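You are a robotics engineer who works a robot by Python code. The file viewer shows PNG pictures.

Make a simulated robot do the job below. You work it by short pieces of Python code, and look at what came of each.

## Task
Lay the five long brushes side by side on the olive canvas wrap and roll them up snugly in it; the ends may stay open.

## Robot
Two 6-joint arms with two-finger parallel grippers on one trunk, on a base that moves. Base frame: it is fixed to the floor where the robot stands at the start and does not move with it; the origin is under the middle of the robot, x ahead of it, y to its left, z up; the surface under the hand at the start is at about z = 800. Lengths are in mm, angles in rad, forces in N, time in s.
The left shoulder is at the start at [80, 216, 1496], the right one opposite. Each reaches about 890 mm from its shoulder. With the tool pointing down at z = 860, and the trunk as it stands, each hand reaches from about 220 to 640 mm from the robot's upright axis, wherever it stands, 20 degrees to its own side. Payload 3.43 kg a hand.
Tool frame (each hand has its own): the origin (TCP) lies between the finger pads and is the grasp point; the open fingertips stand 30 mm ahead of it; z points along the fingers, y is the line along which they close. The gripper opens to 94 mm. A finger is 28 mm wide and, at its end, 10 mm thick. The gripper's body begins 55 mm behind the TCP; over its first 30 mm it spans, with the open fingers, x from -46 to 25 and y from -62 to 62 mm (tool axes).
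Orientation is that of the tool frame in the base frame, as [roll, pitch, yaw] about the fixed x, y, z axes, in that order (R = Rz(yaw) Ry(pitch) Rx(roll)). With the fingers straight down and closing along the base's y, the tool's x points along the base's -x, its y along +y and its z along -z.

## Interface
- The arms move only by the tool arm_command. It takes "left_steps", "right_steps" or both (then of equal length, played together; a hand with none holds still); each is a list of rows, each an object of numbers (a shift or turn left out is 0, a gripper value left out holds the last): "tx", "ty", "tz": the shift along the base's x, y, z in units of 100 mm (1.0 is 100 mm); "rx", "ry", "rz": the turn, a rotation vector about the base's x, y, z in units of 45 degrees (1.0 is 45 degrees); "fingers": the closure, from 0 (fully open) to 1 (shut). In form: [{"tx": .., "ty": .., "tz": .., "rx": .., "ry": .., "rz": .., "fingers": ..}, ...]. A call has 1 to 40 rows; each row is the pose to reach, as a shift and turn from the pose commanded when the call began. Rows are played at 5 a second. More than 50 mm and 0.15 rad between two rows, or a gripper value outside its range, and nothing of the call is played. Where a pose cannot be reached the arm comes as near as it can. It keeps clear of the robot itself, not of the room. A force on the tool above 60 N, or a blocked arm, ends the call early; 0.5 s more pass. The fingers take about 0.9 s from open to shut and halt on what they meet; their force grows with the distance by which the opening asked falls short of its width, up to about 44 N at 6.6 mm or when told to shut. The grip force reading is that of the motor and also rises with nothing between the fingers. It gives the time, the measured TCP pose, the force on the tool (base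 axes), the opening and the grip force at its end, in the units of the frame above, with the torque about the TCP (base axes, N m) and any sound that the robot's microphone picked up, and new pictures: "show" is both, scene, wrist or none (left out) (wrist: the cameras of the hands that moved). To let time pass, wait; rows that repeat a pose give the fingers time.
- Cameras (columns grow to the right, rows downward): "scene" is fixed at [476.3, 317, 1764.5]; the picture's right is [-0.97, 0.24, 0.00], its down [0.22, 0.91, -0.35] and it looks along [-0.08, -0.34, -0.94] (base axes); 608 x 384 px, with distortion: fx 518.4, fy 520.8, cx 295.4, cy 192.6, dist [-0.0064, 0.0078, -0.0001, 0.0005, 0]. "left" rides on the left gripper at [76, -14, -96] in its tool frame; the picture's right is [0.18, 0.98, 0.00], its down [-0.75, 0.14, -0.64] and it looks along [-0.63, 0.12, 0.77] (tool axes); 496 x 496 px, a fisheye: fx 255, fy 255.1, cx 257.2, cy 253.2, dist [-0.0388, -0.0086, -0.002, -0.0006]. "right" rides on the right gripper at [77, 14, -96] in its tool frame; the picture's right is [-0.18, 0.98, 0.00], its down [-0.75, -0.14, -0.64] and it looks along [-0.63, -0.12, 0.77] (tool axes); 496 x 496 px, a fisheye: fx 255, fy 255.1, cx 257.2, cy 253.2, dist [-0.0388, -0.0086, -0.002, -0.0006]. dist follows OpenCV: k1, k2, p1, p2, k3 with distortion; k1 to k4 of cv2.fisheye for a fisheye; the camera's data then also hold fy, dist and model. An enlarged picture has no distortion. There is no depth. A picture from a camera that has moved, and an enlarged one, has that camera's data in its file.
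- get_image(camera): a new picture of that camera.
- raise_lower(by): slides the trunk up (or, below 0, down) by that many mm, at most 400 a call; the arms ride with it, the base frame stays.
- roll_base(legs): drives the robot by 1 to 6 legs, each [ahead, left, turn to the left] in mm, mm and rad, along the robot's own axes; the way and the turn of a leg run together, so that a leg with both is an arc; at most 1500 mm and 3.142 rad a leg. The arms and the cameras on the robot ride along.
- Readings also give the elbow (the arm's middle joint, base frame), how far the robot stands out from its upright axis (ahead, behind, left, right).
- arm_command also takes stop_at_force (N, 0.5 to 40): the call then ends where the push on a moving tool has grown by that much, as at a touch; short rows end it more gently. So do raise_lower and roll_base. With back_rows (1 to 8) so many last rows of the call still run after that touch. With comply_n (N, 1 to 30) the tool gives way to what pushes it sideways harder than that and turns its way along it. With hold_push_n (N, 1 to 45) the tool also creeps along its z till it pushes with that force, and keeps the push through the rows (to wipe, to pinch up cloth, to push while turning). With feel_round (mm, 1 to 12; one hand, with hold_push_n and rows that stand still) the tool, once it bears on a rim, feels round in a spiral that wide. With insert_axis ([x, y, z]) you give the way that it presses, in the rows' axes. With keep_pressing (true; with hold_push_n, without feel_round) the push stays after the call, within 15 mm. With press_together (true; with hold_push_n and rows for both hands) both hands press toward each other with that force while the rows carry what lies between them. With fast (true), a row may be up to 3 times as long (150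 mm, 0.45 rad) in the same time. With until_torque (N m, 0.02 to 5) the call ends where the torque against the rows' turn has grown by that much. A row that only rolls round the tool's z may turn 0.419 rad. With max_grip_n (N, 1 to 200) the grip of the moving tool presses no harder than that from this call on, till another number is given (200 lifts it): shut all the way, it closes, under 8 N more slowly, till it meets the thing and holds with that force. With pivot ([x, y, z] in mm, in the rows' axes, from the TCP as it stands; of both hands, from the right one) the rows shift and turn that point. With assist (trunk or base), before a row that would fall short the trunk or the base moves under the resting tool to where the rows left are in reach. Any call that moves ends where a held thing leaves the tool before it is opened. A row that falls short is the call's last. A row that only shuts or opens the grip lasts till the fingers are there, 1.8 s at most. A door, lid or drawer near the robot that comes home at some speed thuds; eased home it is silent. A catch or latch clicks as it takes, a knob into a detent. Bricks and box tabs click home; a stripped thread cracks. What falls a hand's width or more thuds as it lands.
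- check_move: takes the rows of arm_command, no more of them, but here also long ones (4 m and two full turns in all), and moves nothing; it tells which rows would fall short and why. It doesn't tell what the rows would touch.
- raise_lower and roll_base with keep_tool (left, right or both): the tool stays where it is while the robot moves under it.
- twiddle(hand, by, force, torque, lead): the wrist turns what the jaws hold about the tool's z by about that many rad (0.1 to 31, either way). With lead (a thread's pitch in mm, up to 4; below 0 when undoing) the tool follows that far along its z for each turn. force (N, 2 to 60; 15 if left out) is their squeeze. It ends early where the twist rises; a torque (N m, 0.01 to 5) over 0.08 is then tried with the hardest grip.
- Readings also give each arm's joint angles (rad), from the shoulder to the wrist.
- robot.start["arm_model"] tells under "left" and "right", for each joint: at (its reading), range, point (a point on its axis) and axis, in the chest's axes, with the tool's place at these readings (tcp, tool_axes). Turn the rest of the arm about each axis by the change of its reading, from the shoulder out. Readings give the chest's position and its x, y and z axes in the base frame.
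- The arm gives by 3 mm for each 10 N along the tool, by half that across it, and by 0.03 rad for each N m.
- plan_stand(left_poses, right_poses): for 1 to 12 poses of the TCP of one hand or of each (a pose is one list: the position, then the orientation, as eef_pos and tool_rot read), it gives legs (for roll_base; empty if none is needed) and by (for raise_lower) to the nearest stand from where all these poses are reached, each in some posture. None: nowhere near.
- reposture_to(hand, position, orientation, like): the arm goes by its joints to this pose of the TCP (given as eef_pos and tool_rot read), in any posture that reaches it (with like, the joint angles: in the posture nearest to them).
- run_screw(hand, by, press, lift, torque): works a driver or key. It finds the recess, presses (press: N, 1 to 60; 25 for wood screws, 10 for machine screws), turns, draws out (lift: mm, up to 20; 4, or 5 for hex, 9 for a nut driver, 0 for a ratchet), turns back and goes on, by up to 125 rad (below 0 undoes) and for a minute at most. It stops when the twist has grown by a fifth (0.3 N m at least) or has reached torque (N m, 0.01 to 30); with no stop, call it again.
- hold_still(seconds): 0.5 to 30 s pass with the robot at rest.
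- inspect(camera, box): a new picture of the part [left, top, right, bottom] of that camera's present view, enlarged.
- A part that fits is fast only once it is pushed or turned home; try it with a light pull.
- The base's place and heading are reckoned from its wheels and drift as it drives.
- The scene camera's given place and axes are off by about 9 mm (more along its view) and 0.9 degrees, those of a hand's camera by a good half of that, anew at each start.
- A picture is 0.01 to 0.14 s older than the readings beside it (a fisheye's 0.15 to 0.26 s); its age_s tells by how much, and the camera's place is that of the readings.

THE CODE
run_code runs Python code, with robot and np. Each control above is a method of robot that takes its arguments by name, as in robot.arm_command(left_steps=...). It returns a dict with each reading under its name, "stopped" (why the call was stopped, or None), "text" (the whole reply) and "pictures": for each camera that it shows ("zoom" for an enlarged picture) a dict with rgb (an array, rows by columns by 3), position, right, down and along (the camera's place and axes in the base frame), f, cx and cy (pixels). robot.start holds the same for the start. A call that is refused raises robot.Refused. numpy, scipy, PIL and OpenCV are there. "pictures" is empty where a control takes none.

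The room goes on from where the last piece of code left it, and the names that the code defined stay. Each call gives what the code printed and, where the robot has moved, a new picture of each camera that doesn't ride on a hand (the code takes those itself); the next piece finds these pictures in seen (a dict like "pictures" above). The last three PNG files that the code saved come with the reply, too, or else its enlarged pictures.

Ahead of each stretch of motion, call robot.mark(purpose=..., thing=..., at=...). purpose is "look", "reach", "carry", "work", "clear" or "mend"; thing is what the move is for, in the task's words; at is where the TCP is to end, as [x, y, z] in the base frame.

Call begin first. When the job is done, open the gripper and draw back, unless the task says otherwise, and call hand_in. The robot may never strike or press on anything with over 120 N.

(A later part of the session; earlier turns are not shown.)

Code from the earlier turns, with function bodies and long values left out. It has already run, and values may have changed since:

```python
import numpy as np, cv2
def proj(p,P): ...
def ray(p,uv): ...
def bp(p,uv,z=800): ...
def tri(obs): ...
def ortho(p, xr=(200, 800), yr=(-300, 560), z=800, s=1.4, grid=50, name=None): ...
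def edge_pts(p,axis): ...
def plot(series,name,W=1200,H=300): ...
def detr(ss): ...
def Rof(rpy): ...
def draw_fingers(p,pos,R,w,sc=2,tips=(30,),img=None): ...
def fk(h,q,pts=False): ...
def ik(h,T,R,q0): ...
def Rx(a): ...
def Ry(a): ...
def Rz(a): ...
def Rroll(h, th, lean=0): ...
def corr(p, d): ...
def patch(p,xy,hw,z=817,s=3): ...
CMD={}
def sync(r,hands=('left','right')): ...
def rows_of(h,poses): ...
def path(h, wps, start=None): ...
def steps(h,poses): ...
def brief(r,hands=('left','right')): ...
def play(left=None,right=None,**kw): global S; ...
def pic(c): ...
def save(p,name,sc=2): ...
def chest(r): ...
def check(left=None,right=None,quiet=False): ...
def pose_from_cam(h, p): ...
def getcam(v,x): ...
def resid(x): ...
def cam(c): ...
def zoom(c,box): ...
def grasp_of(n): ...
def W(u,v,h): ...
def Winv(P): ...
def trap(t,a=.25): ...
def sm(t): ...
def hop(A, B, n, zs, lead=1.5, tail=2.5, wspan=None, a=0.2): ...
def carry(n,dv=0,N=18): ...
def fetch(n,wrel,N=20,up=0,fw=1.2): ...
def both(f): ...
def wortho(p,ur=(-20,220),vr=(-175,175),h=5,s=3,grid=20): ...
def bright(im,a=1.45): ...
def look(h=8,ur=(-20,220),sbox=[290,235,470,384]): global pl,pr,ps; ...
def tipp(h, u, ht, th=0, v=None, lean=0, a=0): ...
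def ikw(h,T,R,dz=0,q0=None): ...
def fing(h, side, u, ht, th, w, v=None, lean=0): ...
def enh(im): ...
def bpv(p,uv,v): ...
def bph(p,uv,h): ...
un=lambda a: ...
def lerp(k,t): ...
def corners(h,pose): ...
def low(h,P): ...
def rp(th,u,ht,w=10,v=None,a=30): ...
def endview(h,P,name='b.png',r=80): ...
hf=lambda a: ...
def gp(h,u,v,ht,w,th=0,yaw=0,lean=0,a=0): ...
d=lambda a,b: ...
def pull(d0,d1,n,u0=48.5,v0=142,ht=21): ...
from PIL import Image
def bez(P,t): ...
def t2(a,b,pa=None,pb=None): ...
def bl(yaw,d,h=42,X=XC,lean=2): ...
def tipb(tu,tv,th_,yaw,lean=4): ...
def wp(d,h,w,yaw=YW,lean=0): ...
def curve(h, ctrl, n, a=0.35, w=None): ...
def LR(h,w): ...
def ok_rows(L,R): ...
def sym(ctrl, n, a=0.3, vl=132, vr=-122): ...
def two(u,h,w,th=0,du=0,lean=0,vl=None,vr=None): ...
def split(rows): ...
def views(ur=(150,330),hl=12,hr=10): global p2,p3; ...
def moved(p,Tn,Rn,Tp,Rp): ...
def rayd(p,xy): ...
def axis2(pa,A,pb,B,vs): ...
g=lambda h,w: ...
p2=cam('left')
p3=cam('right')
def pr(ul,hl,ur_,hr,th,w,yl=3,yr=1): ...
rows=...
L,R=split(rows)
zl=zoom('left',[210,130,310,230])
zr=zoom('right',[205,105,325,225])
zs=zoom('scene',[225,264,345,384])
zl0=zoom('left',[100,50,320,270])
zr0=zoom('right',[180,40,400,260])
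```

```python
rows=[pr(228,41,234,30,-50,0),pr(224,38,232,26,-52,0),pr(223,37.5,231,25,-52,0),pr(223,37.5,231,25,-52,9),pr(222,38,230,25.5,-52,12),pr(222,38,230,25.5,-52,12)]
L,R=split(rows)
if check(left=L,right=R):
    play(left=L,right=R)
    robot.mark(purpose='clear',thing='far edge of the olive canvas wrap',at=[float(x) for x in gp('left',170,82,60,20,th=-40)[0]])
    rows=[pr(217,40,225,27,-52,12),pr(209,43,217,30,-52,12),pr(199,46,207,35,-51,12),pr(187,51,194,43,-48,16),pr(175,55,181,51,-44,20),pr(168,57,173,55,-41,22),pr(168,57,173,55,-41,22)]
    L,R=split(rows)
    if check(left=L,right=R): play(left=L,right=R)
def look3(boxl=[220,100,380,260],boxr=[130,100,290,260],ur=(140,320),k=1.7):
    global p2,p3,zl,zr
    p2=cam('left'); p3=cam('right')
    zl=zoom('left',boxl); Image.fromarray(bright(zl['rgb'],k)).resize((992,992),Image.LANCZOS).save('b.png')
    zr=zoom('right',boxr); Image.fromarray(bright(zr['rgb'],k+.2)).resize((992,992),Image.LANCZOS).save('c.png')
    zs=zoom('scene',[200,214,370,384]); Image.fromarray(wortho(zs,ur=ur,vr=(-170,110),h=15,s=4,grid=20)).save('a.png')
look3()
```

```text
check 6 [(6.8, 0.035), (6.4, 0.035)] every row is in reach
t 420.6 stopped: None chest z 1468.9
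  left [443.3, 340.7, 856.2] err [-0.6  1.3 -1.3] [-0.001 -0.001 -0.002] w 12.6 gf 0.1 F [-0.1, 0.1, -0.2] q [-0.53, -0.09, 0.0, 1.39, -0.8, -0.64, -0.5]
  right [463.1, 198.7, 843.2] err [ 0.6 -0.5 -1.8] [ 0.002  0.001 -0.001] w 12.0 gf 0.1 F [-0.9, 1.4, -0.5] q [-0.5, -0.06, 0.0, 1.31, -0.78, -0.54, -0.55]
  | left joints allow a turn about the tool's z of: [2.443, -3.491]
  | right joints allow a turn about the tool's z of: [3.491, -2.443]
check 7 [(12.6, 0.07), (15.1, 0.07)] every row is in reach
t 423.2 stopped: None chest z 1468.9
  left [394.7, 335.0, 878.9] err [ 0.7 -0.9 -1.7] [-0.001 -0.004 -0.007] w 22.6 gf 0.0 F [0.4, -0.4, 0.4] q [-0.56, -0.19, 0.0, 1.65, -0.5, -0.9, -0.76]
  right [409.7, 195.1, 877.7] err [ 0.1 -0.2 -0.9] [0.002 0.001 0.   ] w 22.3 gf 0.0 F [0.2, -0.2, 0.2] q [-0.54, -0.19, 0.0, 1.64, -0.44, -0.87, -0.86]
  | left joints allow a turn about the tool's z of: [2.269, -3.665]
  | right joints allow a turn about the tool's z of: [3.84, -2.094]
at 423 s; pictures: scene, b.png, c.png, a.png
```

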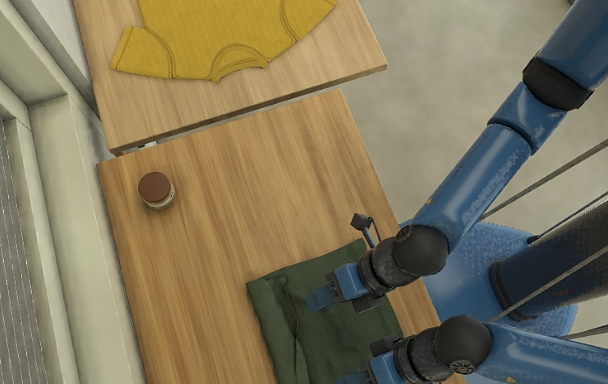

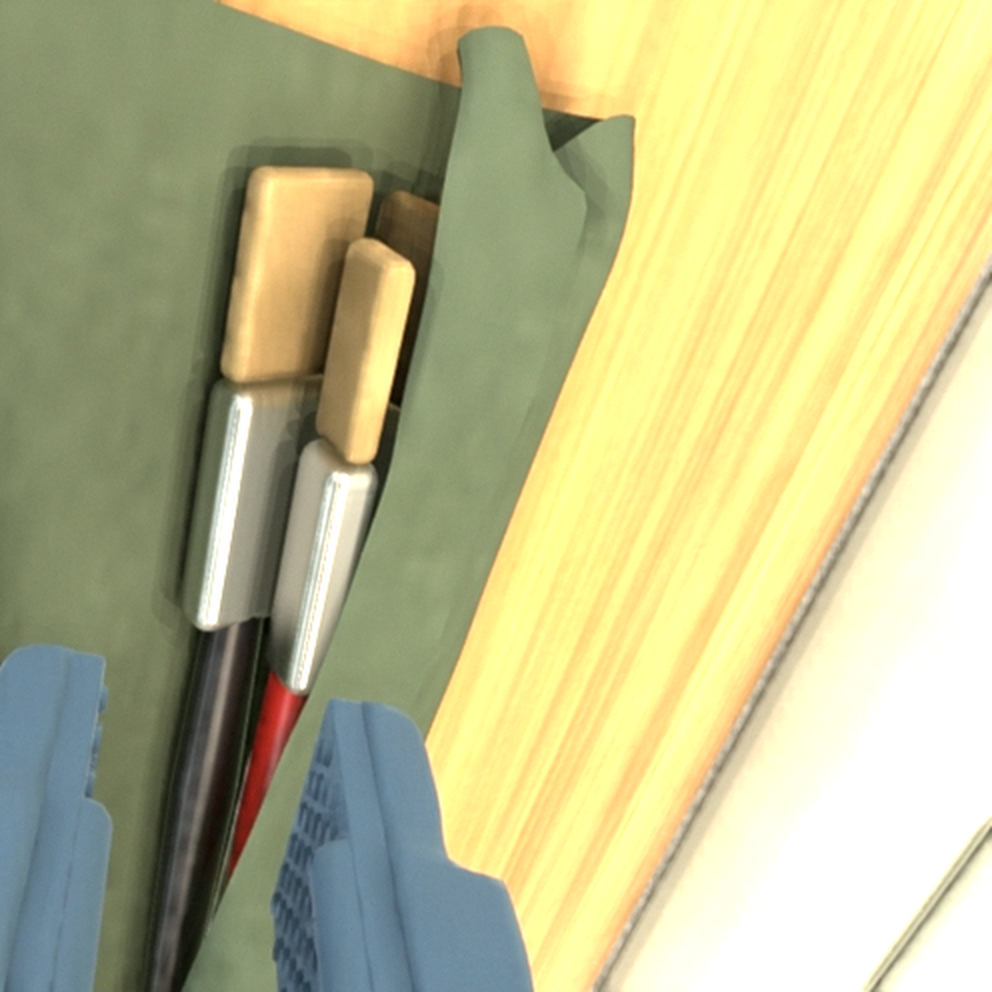

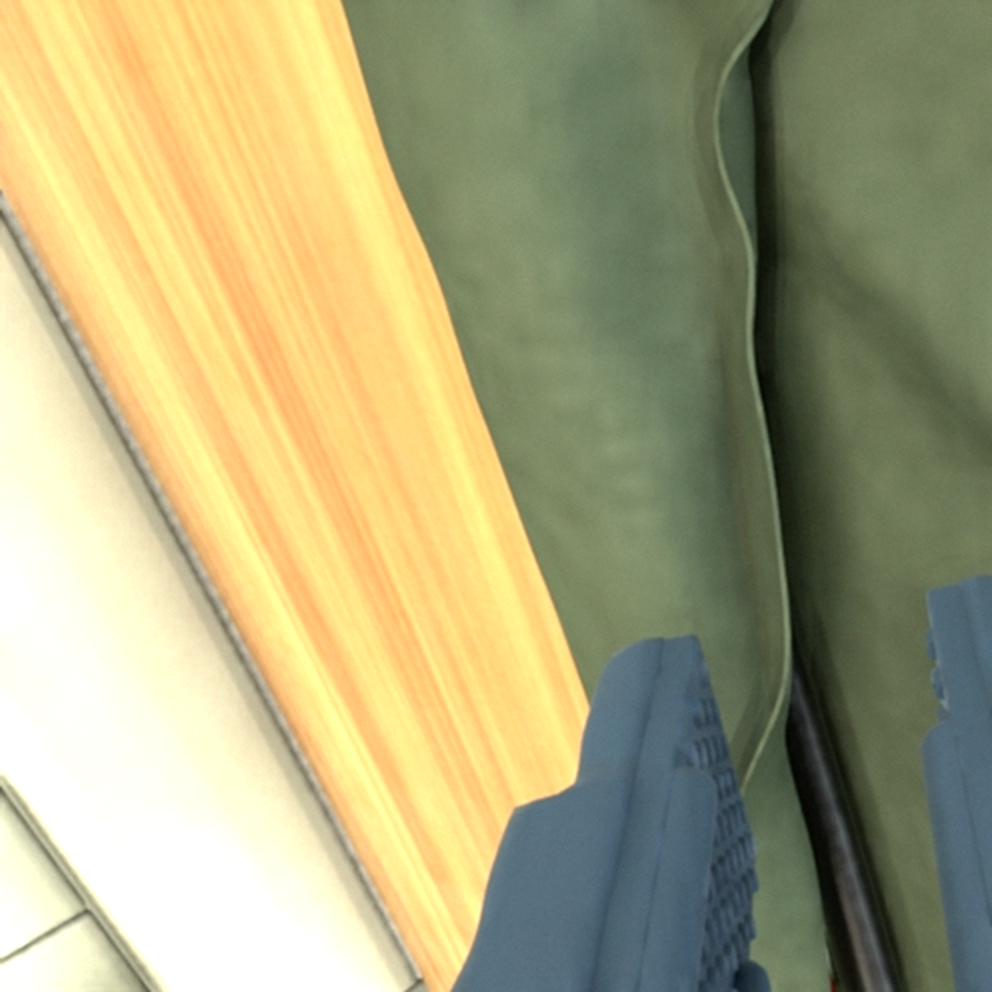

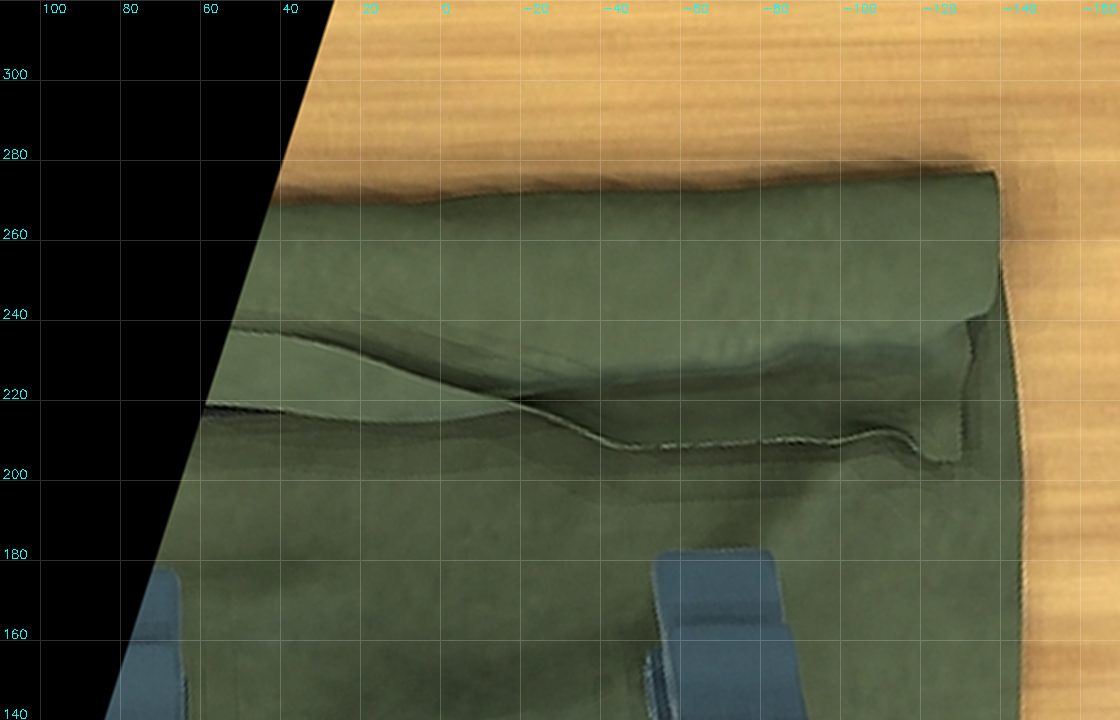

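```python
robot.mark(purpose='reach',thing='near edge of the olive canvas wrap',at=[float(x) for x in gp('left',45,82,3,28)[0]])
L=curve('left',[(168,80,57,3,0,-41,22),(120,82,66,4,0,-24,28),(60,82,60,6,0,-4,28),(46,82,34,6,0,0,28)],9); L+=[L[-1]]
R=curve('right',[(173,-62,55,1,0,-41,22),(128,-66,66,2,0,-24,28),(73,-70,60,4,0,-4,28),(60,-70,34,4,0,0,28)],9); R+=[R[-1]]
if check(left=L,right=R): play(left=L,right=R)
zl,zr=views(ur=(-10,290),hl=3,hr=3)
```

```text
check 10 [(17.4, 0.124), (15.9, 0.124)] every row is in reach
t 425.6 stopped: None chest z 1468.9
  left [291.8, 330.9, 864.3] err [ 0.1 -0.3 -0.7] [-0.008  0.002 -0.005] w 27.4 gf 0.2 F [0.3, 1.4, 0.3] q [-0.48, -0.15, 0.0, 1.72, 0.01, -1.58, -0.99]
  right [318.4, 180.4, 862.8] err [ 1.3 -0.3 -2.2] [0.002 0.001 0.001] w 28.1 gf 0.0 F [-0.2, 0.3, -0.3] q [-0.46, -0.11, 0.0, 1.68, 0.0, -1.57, -1.18]
  | left joints allow a turn about the tool's z of: [1.92, -3.84]
  | right joints allow a turn about the tool's z of: [4.189, -1.745]
at 426 s; pictures: scene, b.png, c.png, a.png
```

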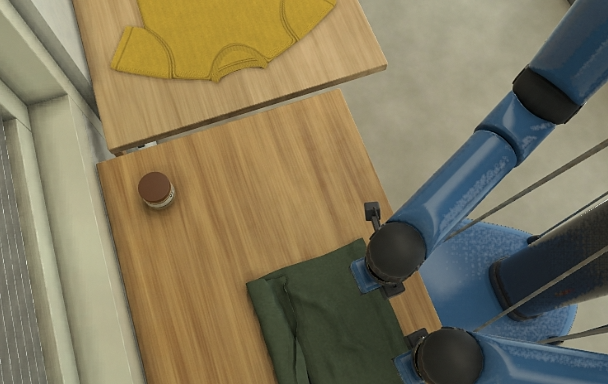

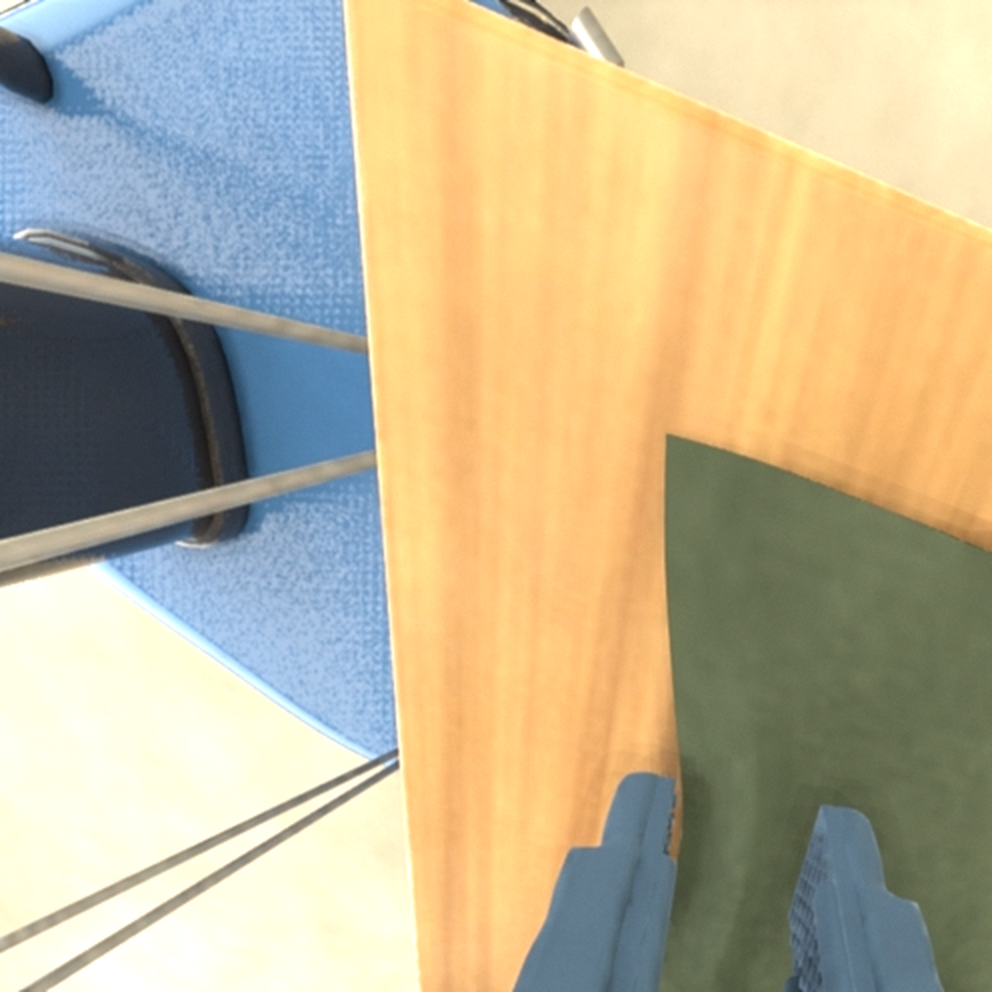

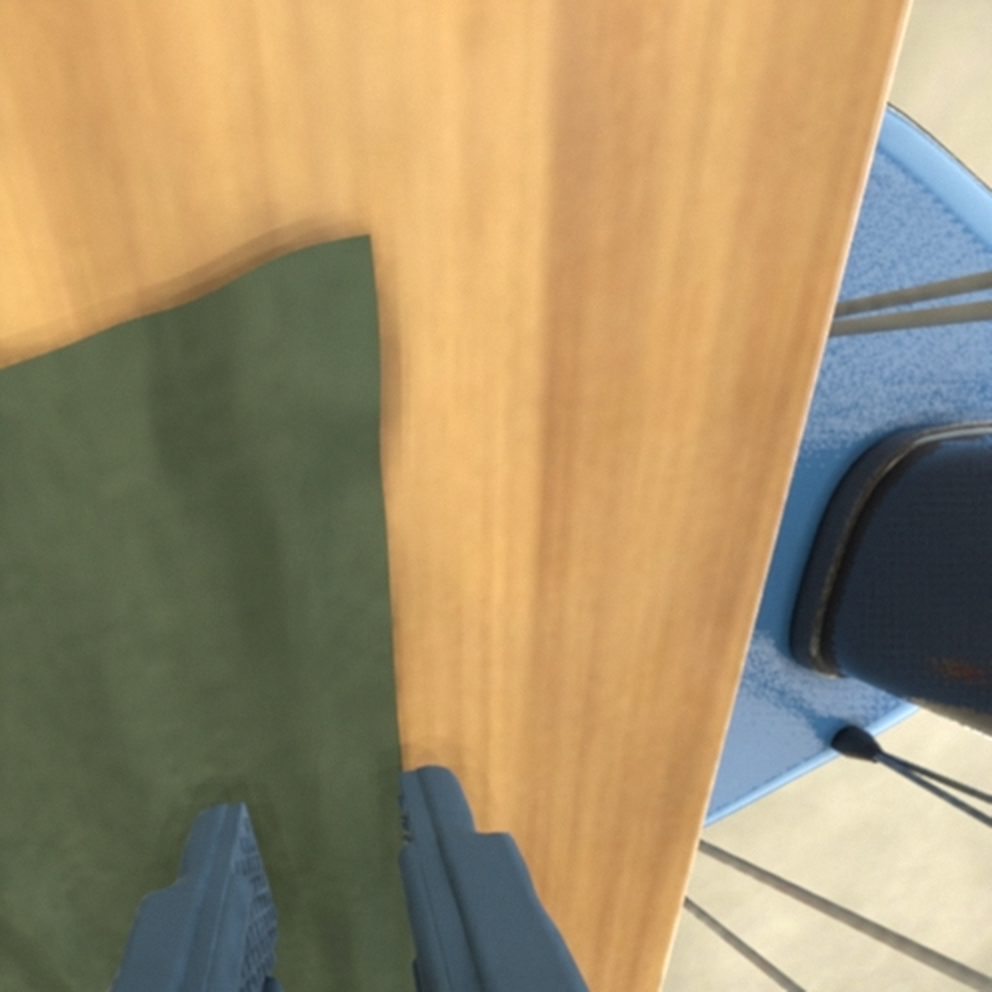

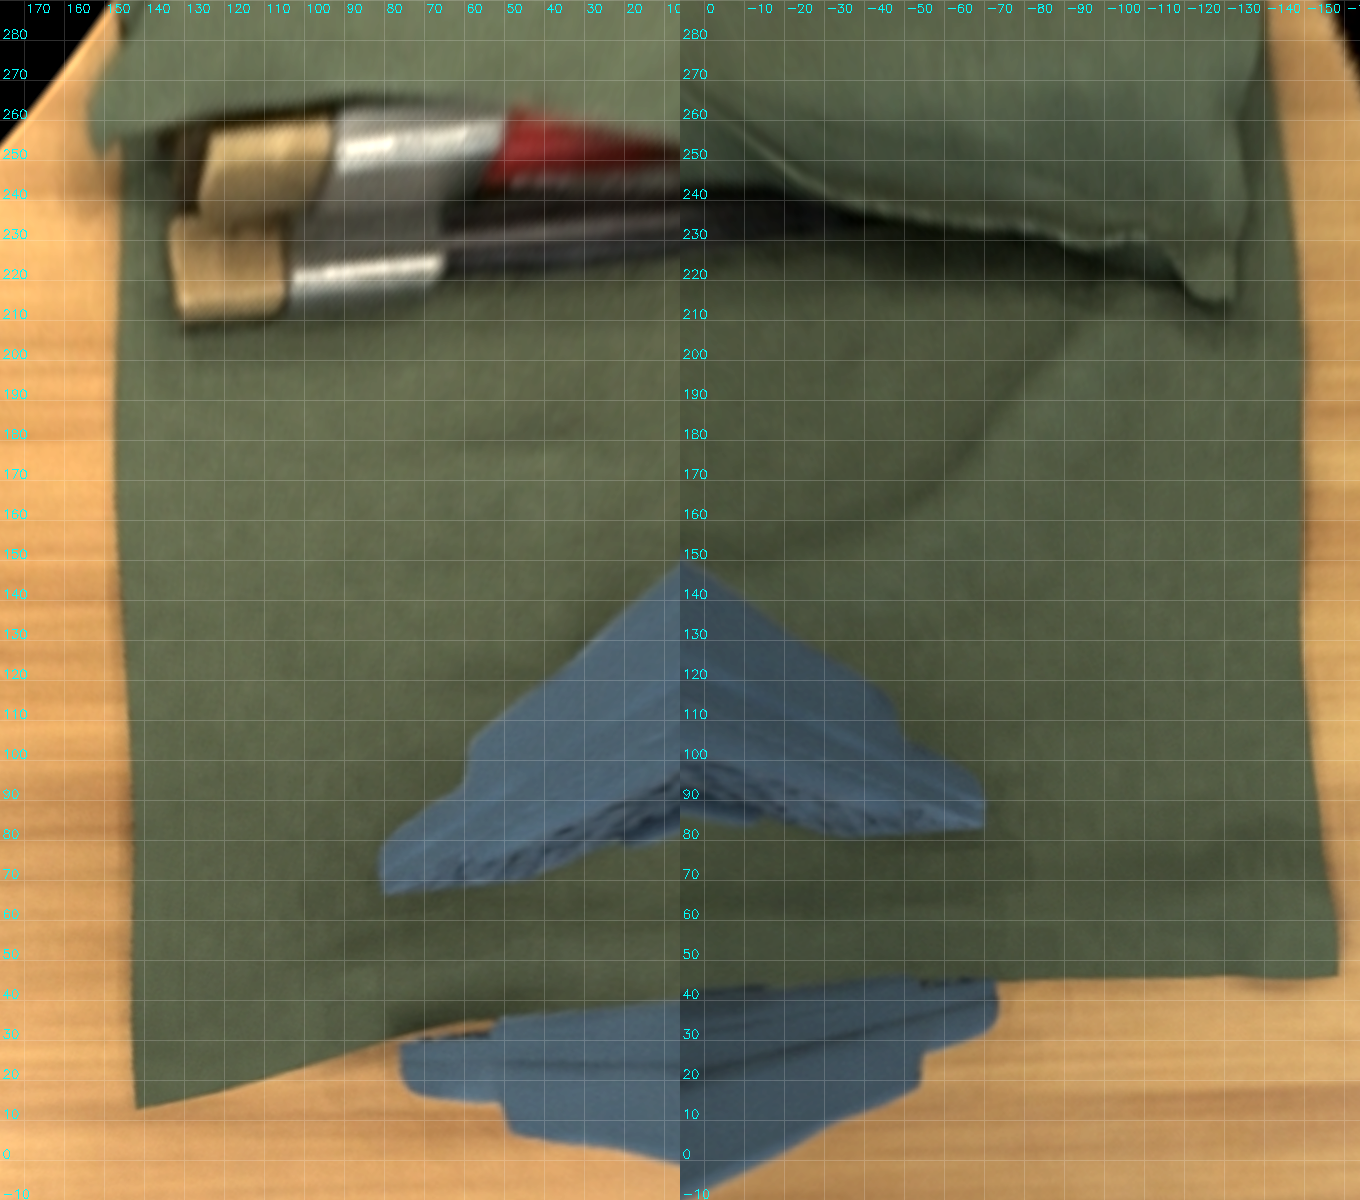

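```python
def pb(ul,hl,ur_,hr,th,w,yl=8,yr=3,vl=82,vr=-70): return gp('left',ul,vl,hl,w,th=th,yaw=yl),gp('right',ur_,vr,hr,w,th=th,yaw=yr)
L,R=split([pb(47,24,62,24,0,28),pb(48,13,63,14,0,28),pb(48,6,63,7,0,28),pb(48,3.5,63,4.5,0,28)])
if check(left=L,right=R):
    play(left=L,right=R)
    L,R=split([pb(48,3.5,63,4.5,0,w) for w in (28,28,28,0)])
    play(left=L,right=R,hold_push_n=5)
    for h in CMD: CMD[h][0][2]-=1.5; CMD[h][2]=0
    print({h:np.round(Winv(CMD[h][0]),1) for h in CMD})
    robot.mark(purpose='work',thing='near edge of the olive canvas wrap',at=[float(x) for x in gp('left',290,82,12,0)[0]])
    L,R=split([pb(48,10,63,10,0,0),pb(48,24,62,24,0,0),pb(48,38,61,38,0,0),pb(48,38,61,38,0,0)])
    if check(left=L,right=R): play(left=L,right=R)
zl,zr=views(ur=(-10,290),hl=3,hr=3)
```

```text
check 4 [(11.0, 0.035), (10.2, 0.017)] every row is in reach
t 426.8 stopped: None chest z 1468.9
  left [293.6, 329.3, 834.0] err [-0.1 -2.1 -0.5] [-0.006  0.001 -0.003] w 27.4 gf 0.0 F [0.1, 0.8, 0.5] q [-0.47, -0.13, 0.0, 1.61, 0.01, -1.48, -0.96]
  right [322.0, 180.8, 834.6] err [ 1.9 -0.1 -0.9] [ 0.001 -0.    -0.001] w 28.1 gf 0.0 F [-1.0, -0.3, -0.3] q [-0.46, -0.09, 0.0, 1.57, 0.0, -1.48, -1.17]
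  | left joints allow a turn about the tool's z of: [1.92, -3.84]
  | right joints allow a turn about the tool's z of: [4.189, -1.745]
t 428.6 stopped: None chest z 1468.3
  left [293.5, 330.9, 831.4] err [-0.2 -0.5 -3.1] [-0.005 -0.005 -0.003] w 1.8 gf 43.6 F [1.5, 0.2, 5.5] q [-0.48, -0.13, 0.0, 1.6, 0.0, -1.47, -0.96]
  right [322.4, 181.0, 830.9] err [ 2.3  0.1 -4.6] [ 0.002 -0.002 -0.001] w 1.5 gf 43.6 F [-2.1, 1.9, 6.2] q [-0.46, -0.09, 0.0, 1.56, 0.0, -1.47, -1.17]
  | left joints allow a turn about the tool's z of: [1.92, -3.84]
  | right joints allow a turn about the tool's z of: [4.189, -1.745]
{'left': array([47.7, 81.5, 28.9]), 'right': array([ 65.3, -70.1,  28.4])}
check 4 [(14.0, 0.008), (14.0, 0.003)] every row is in reach
t 429.8 stopped: None chest z 1468.2
  left [293.7, 334.1, 867.7] err [-0.   2.7 -1.3] [-0.003  0.004 -0.003] w 1.8 gf 44.3 F [0.7, 0.1, 0.9] q [-0.47, -0.14, 0.0, 1.73, 0.0, -1.59, -0.96]
  right [316.4, 180.8, 867.7] err [-1.7  0.  -1.3] [ 0.005  0.004 -0.002] w 1.5 gf 43.6 F [0.5, -1.0, 0.2] q [-0.46, -0.11, 0.0, 1.71, 0.01, -1.6, -1.16]
  | left joints allow a turn about the tool's z of: [1.92, -3.84]
  | right joints allow a turn about the tool's z of: [4.014, -1.745]
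at 430 s; pictures: scene, b.png, c.png, a.png
```

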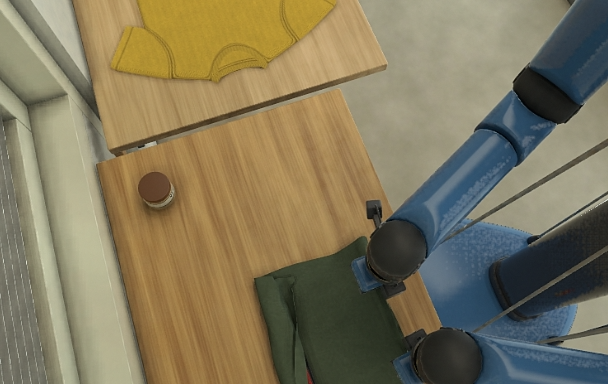

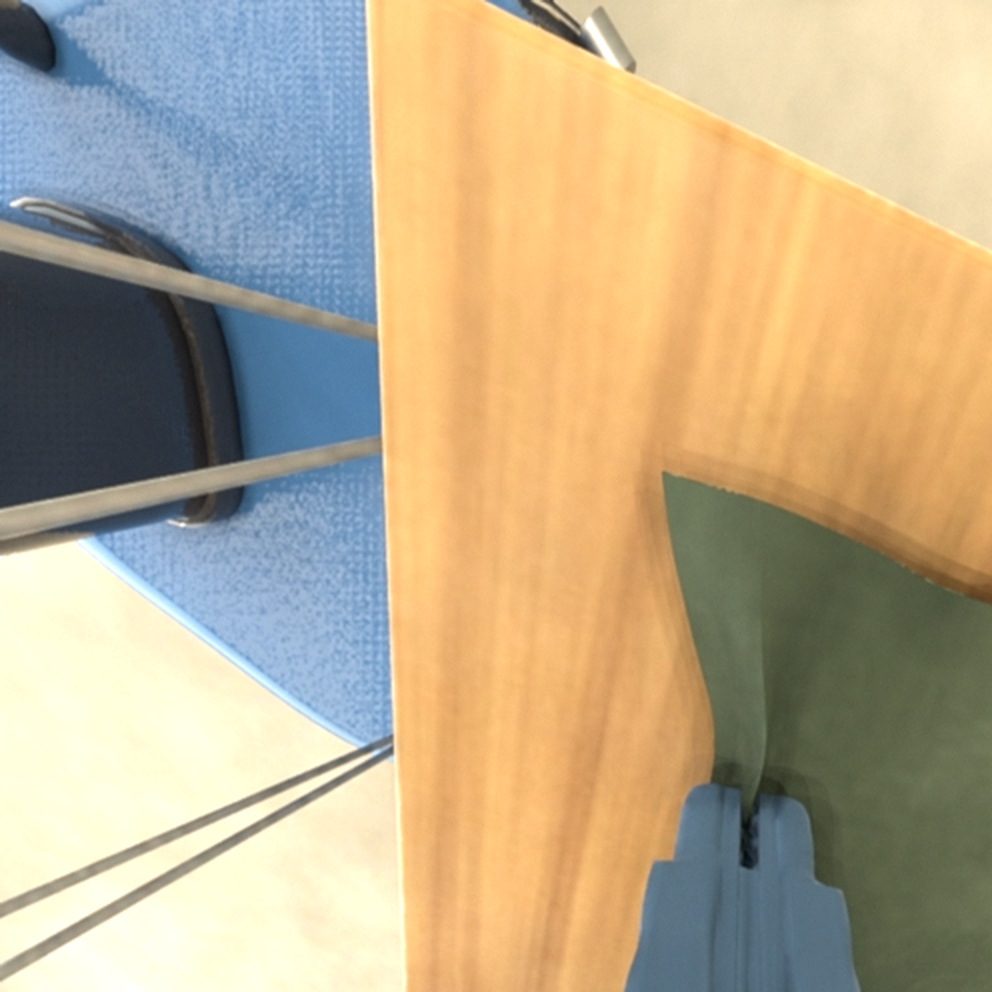

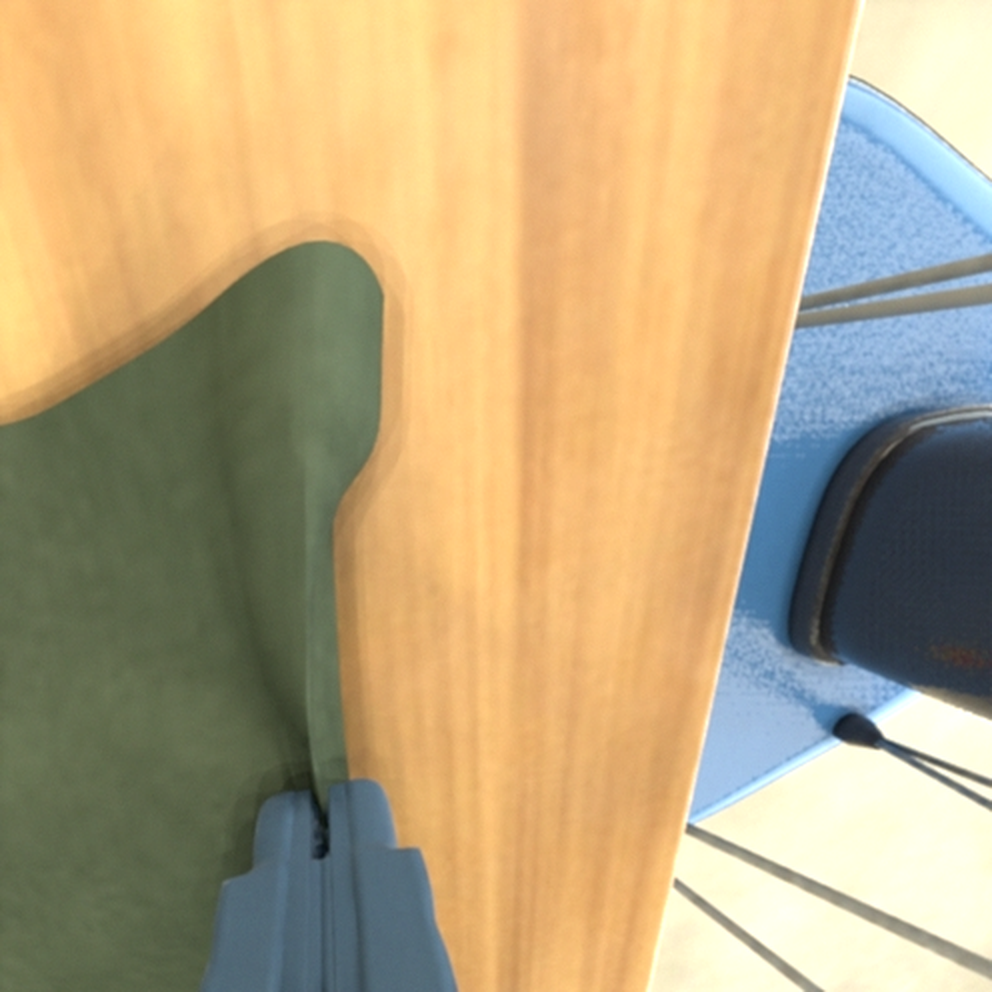

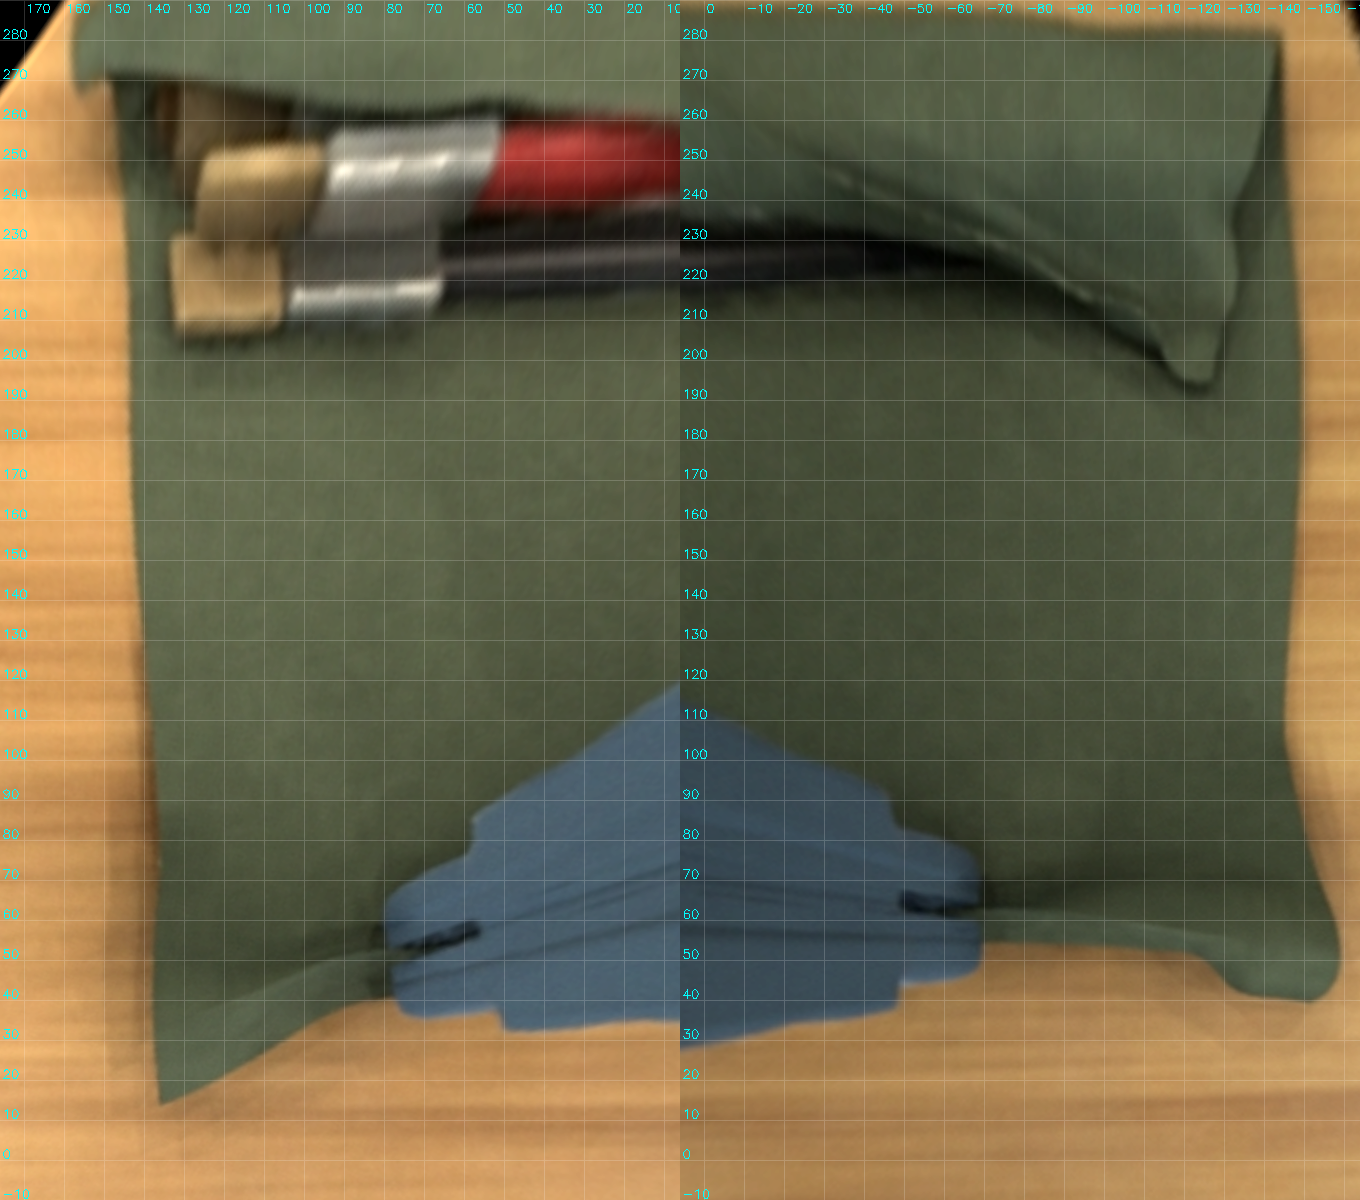

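```python
def aim(h,P,r=70,name=None,k=1.8,flip=False):
    p=cam(h); c=proj(p,W(*P)); c=np.clip(c,r,495-r)
    z=zoom(h,[int(c[0]-r),int(c[1]-r),int(c[0]+r),int(c[1]+r)])
    if name:
        im=bright(z['rgb'],k)
        Image.fromarray(im[::-1,::-1] if flip else im).resize((992,992),Image.LANCZOS).save(name)
    return z
zl=aim('left',(230,95,18),60,'b.png'); zr=aim('right',(230,-80,15),70,'c.png',2.2)
def sc(ur=(140,320),name='a.png',h=15,s=4):
    zs=zoom('scene',[200,204,380,384]); Image.fromarray(wortho(zs,ur=ur,vr=(-170,110),h=h,s=s,grid=20)).save(name); return zs
zs=sc()
```

```text
at 430 s; pictures: b.png, c.png, a.png
```

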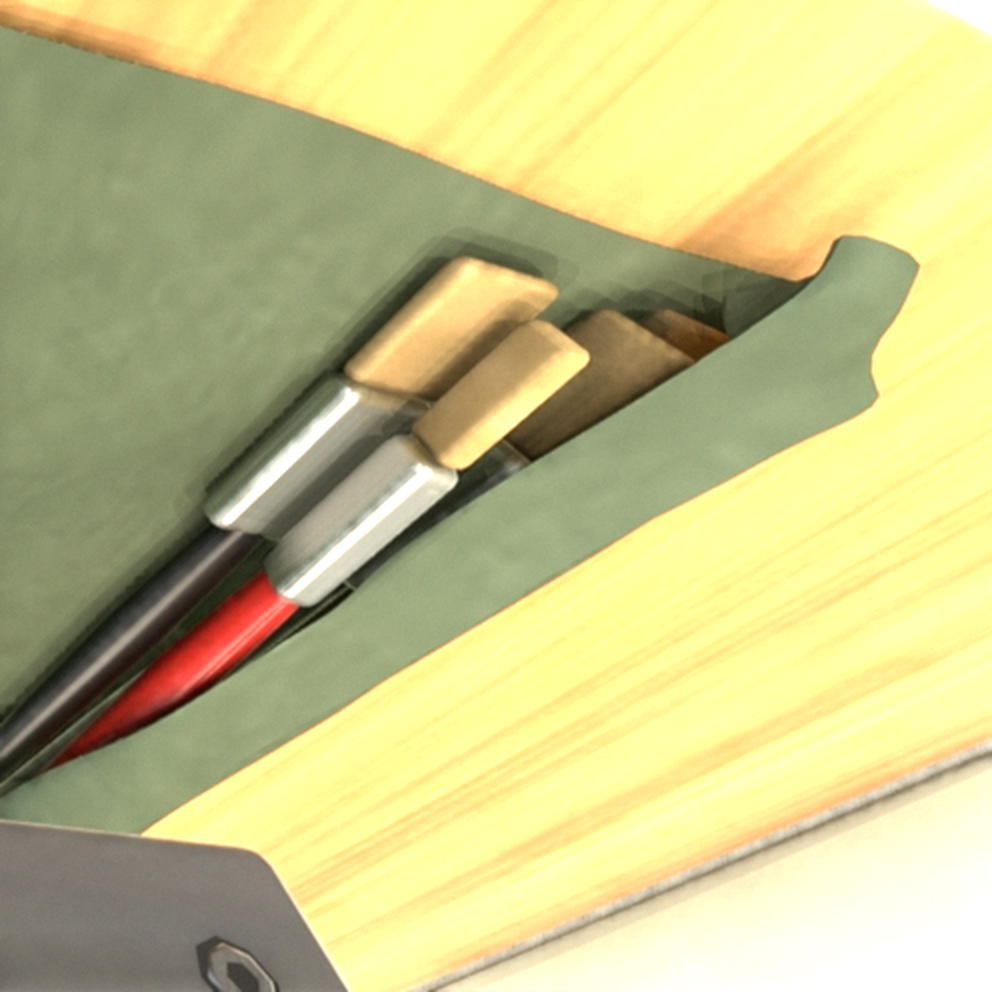

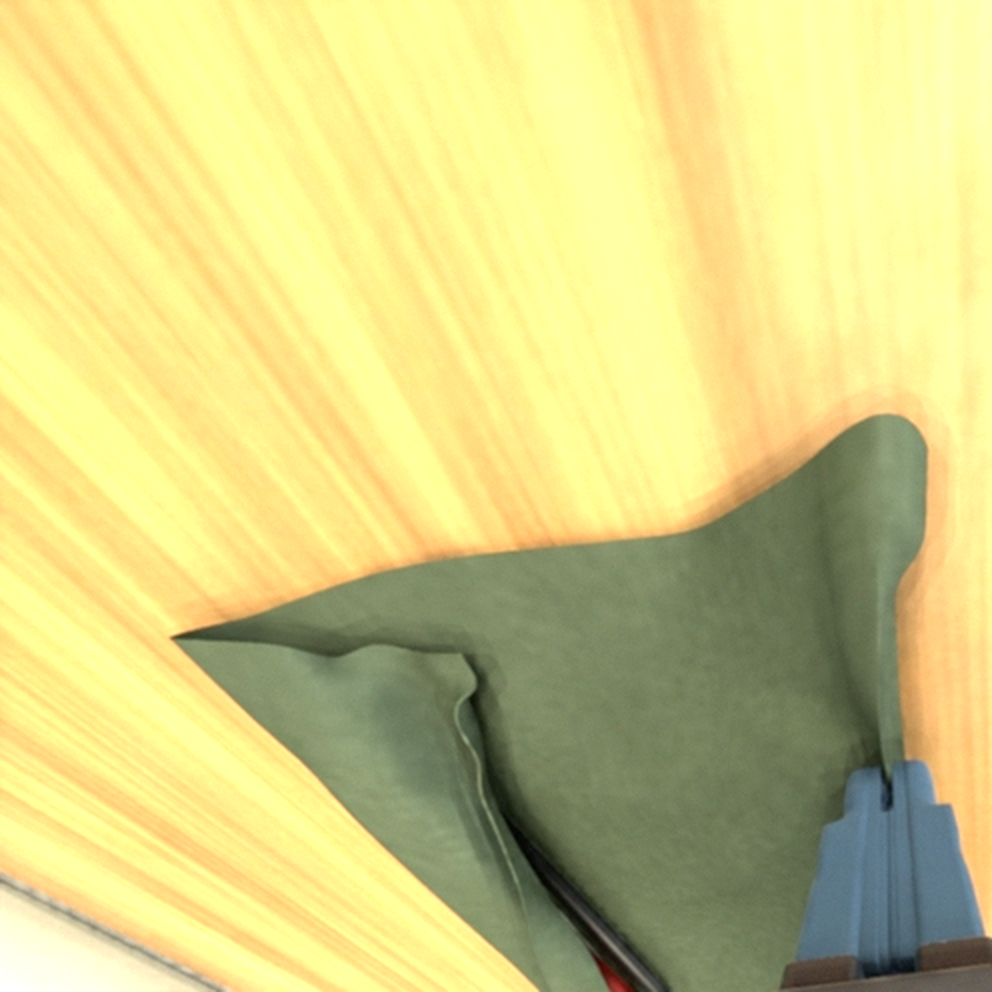

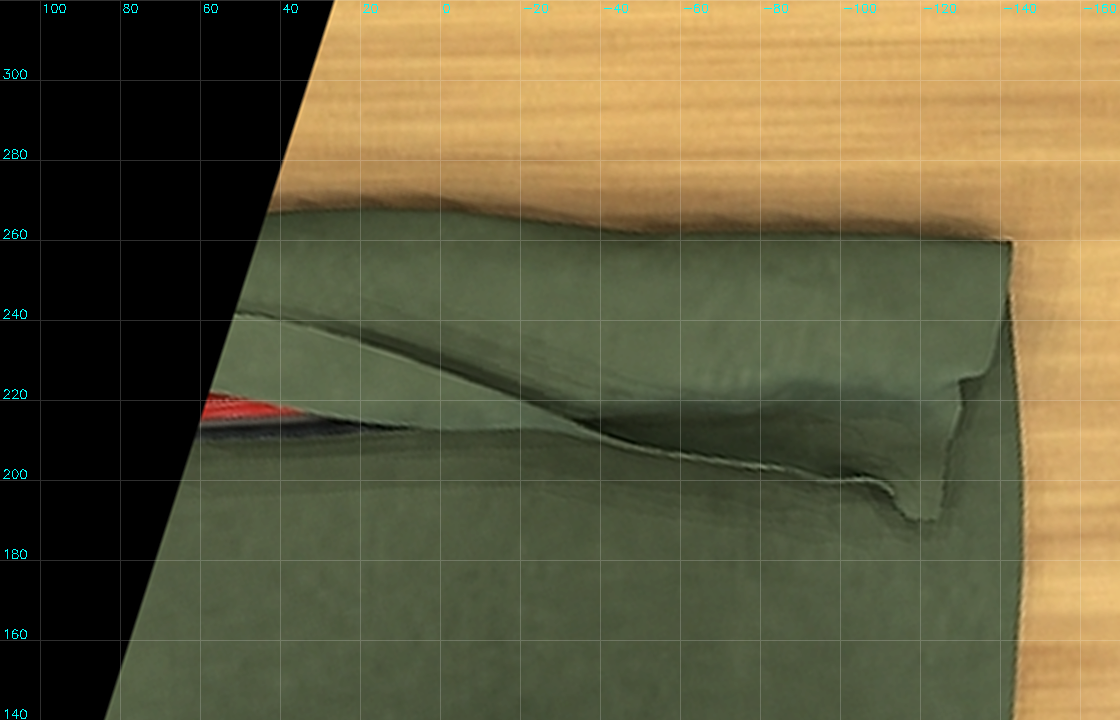

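```python
def invol(poly,Lt,phi):
    P=np.array(poly,float); d=np.array([np.cos(np.radians(phi)),np.sin(np.radians(phi))]); s=0; i=0
    while i+1<len(P):
        e=P[i+1]-P[i]; a=np.degrees(np.arctan2(e[1],e[0]))
        if phi<a: s+=np.linalg.norm(e); i+=1
        else: break
    return P[i]+(Lt-s)*d
PL=[(206,4),(205,13),(212,29),(228,37),(243,39),(256,33),(263,15),(264,4)]
PR=[(218,4),(216,12),(218,24),(235,28),(255,25),(263,14),(264,4)]
rows=[]
phs=[162,153,143,132,121,110,99,88,78,70,65]
for i,ph in enumerate(phs):
    a=invol(PL,158,ph); b=invol(PR,157,ph); k=min(1,(i+1)/6)
    rows.append(pb(a[0],a[1],b[0],b[1],0,0,yl=8-4*k,yr=3))
    print(ph,a.round(0),b.round(0))
L,R=split(rows+[rows[-1]])
if check(left=L,right=R): play(left=L,right=R)
zl=aim('left',(235,110,18),50,'b.png'); zr=aim('right',(235,-110,15),50,'c.png',2.0); zs=sc()
```

```text
162 [56. 53.] [69. 53.]
153 [65. 76.] [78. 75.]
143 [80. 99.] [93. 98.]
132 [100. 121.] [113. 121.]
121 [125. 139.] [137. 139.]
110 [152. 152.] [164. 152.]
99 [181. 160.] [193. 159.]
88 [210. 162.] [221. 161.]
78 [236. 159.] [246. 158.]
70 [256. 153.] [265. 152.]
65 [268. 148.] [276. 148.]
check 12 [(30.3, 0.012), (30.1, 0.0)] every row is in reach
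t 432.7 stopped: None chest z 1468.2
  left [512.2, 348.9, 978.5] err [-0.5  1.1 -0.7] [0.004 0.001 0.001] w 1.8 gf 44.0 F [-1.2, -0.2, 0.1] q [-0.28, 0.45, 0.0, 1.32, -0.0, -1.77, -1.23]
  right [529.8, 196.7, 978.4] err [-2.4 -0.2 -0.4] [0.005 0.001 0.001] w 1.5 gf 43.8 F [0.0, 0.8, -0.4] q [-0.28, 0.47, 0.0, 1.29, 0.0, -1.76, -1.35]
  | left joints allow a turn about the tool's z of: [1.745, -4.189]
  | right joints allow a turn about the tool's z of: [4.363, -1.571]
at 433 s; pictures: scene, b.png, c.png, a.png
```

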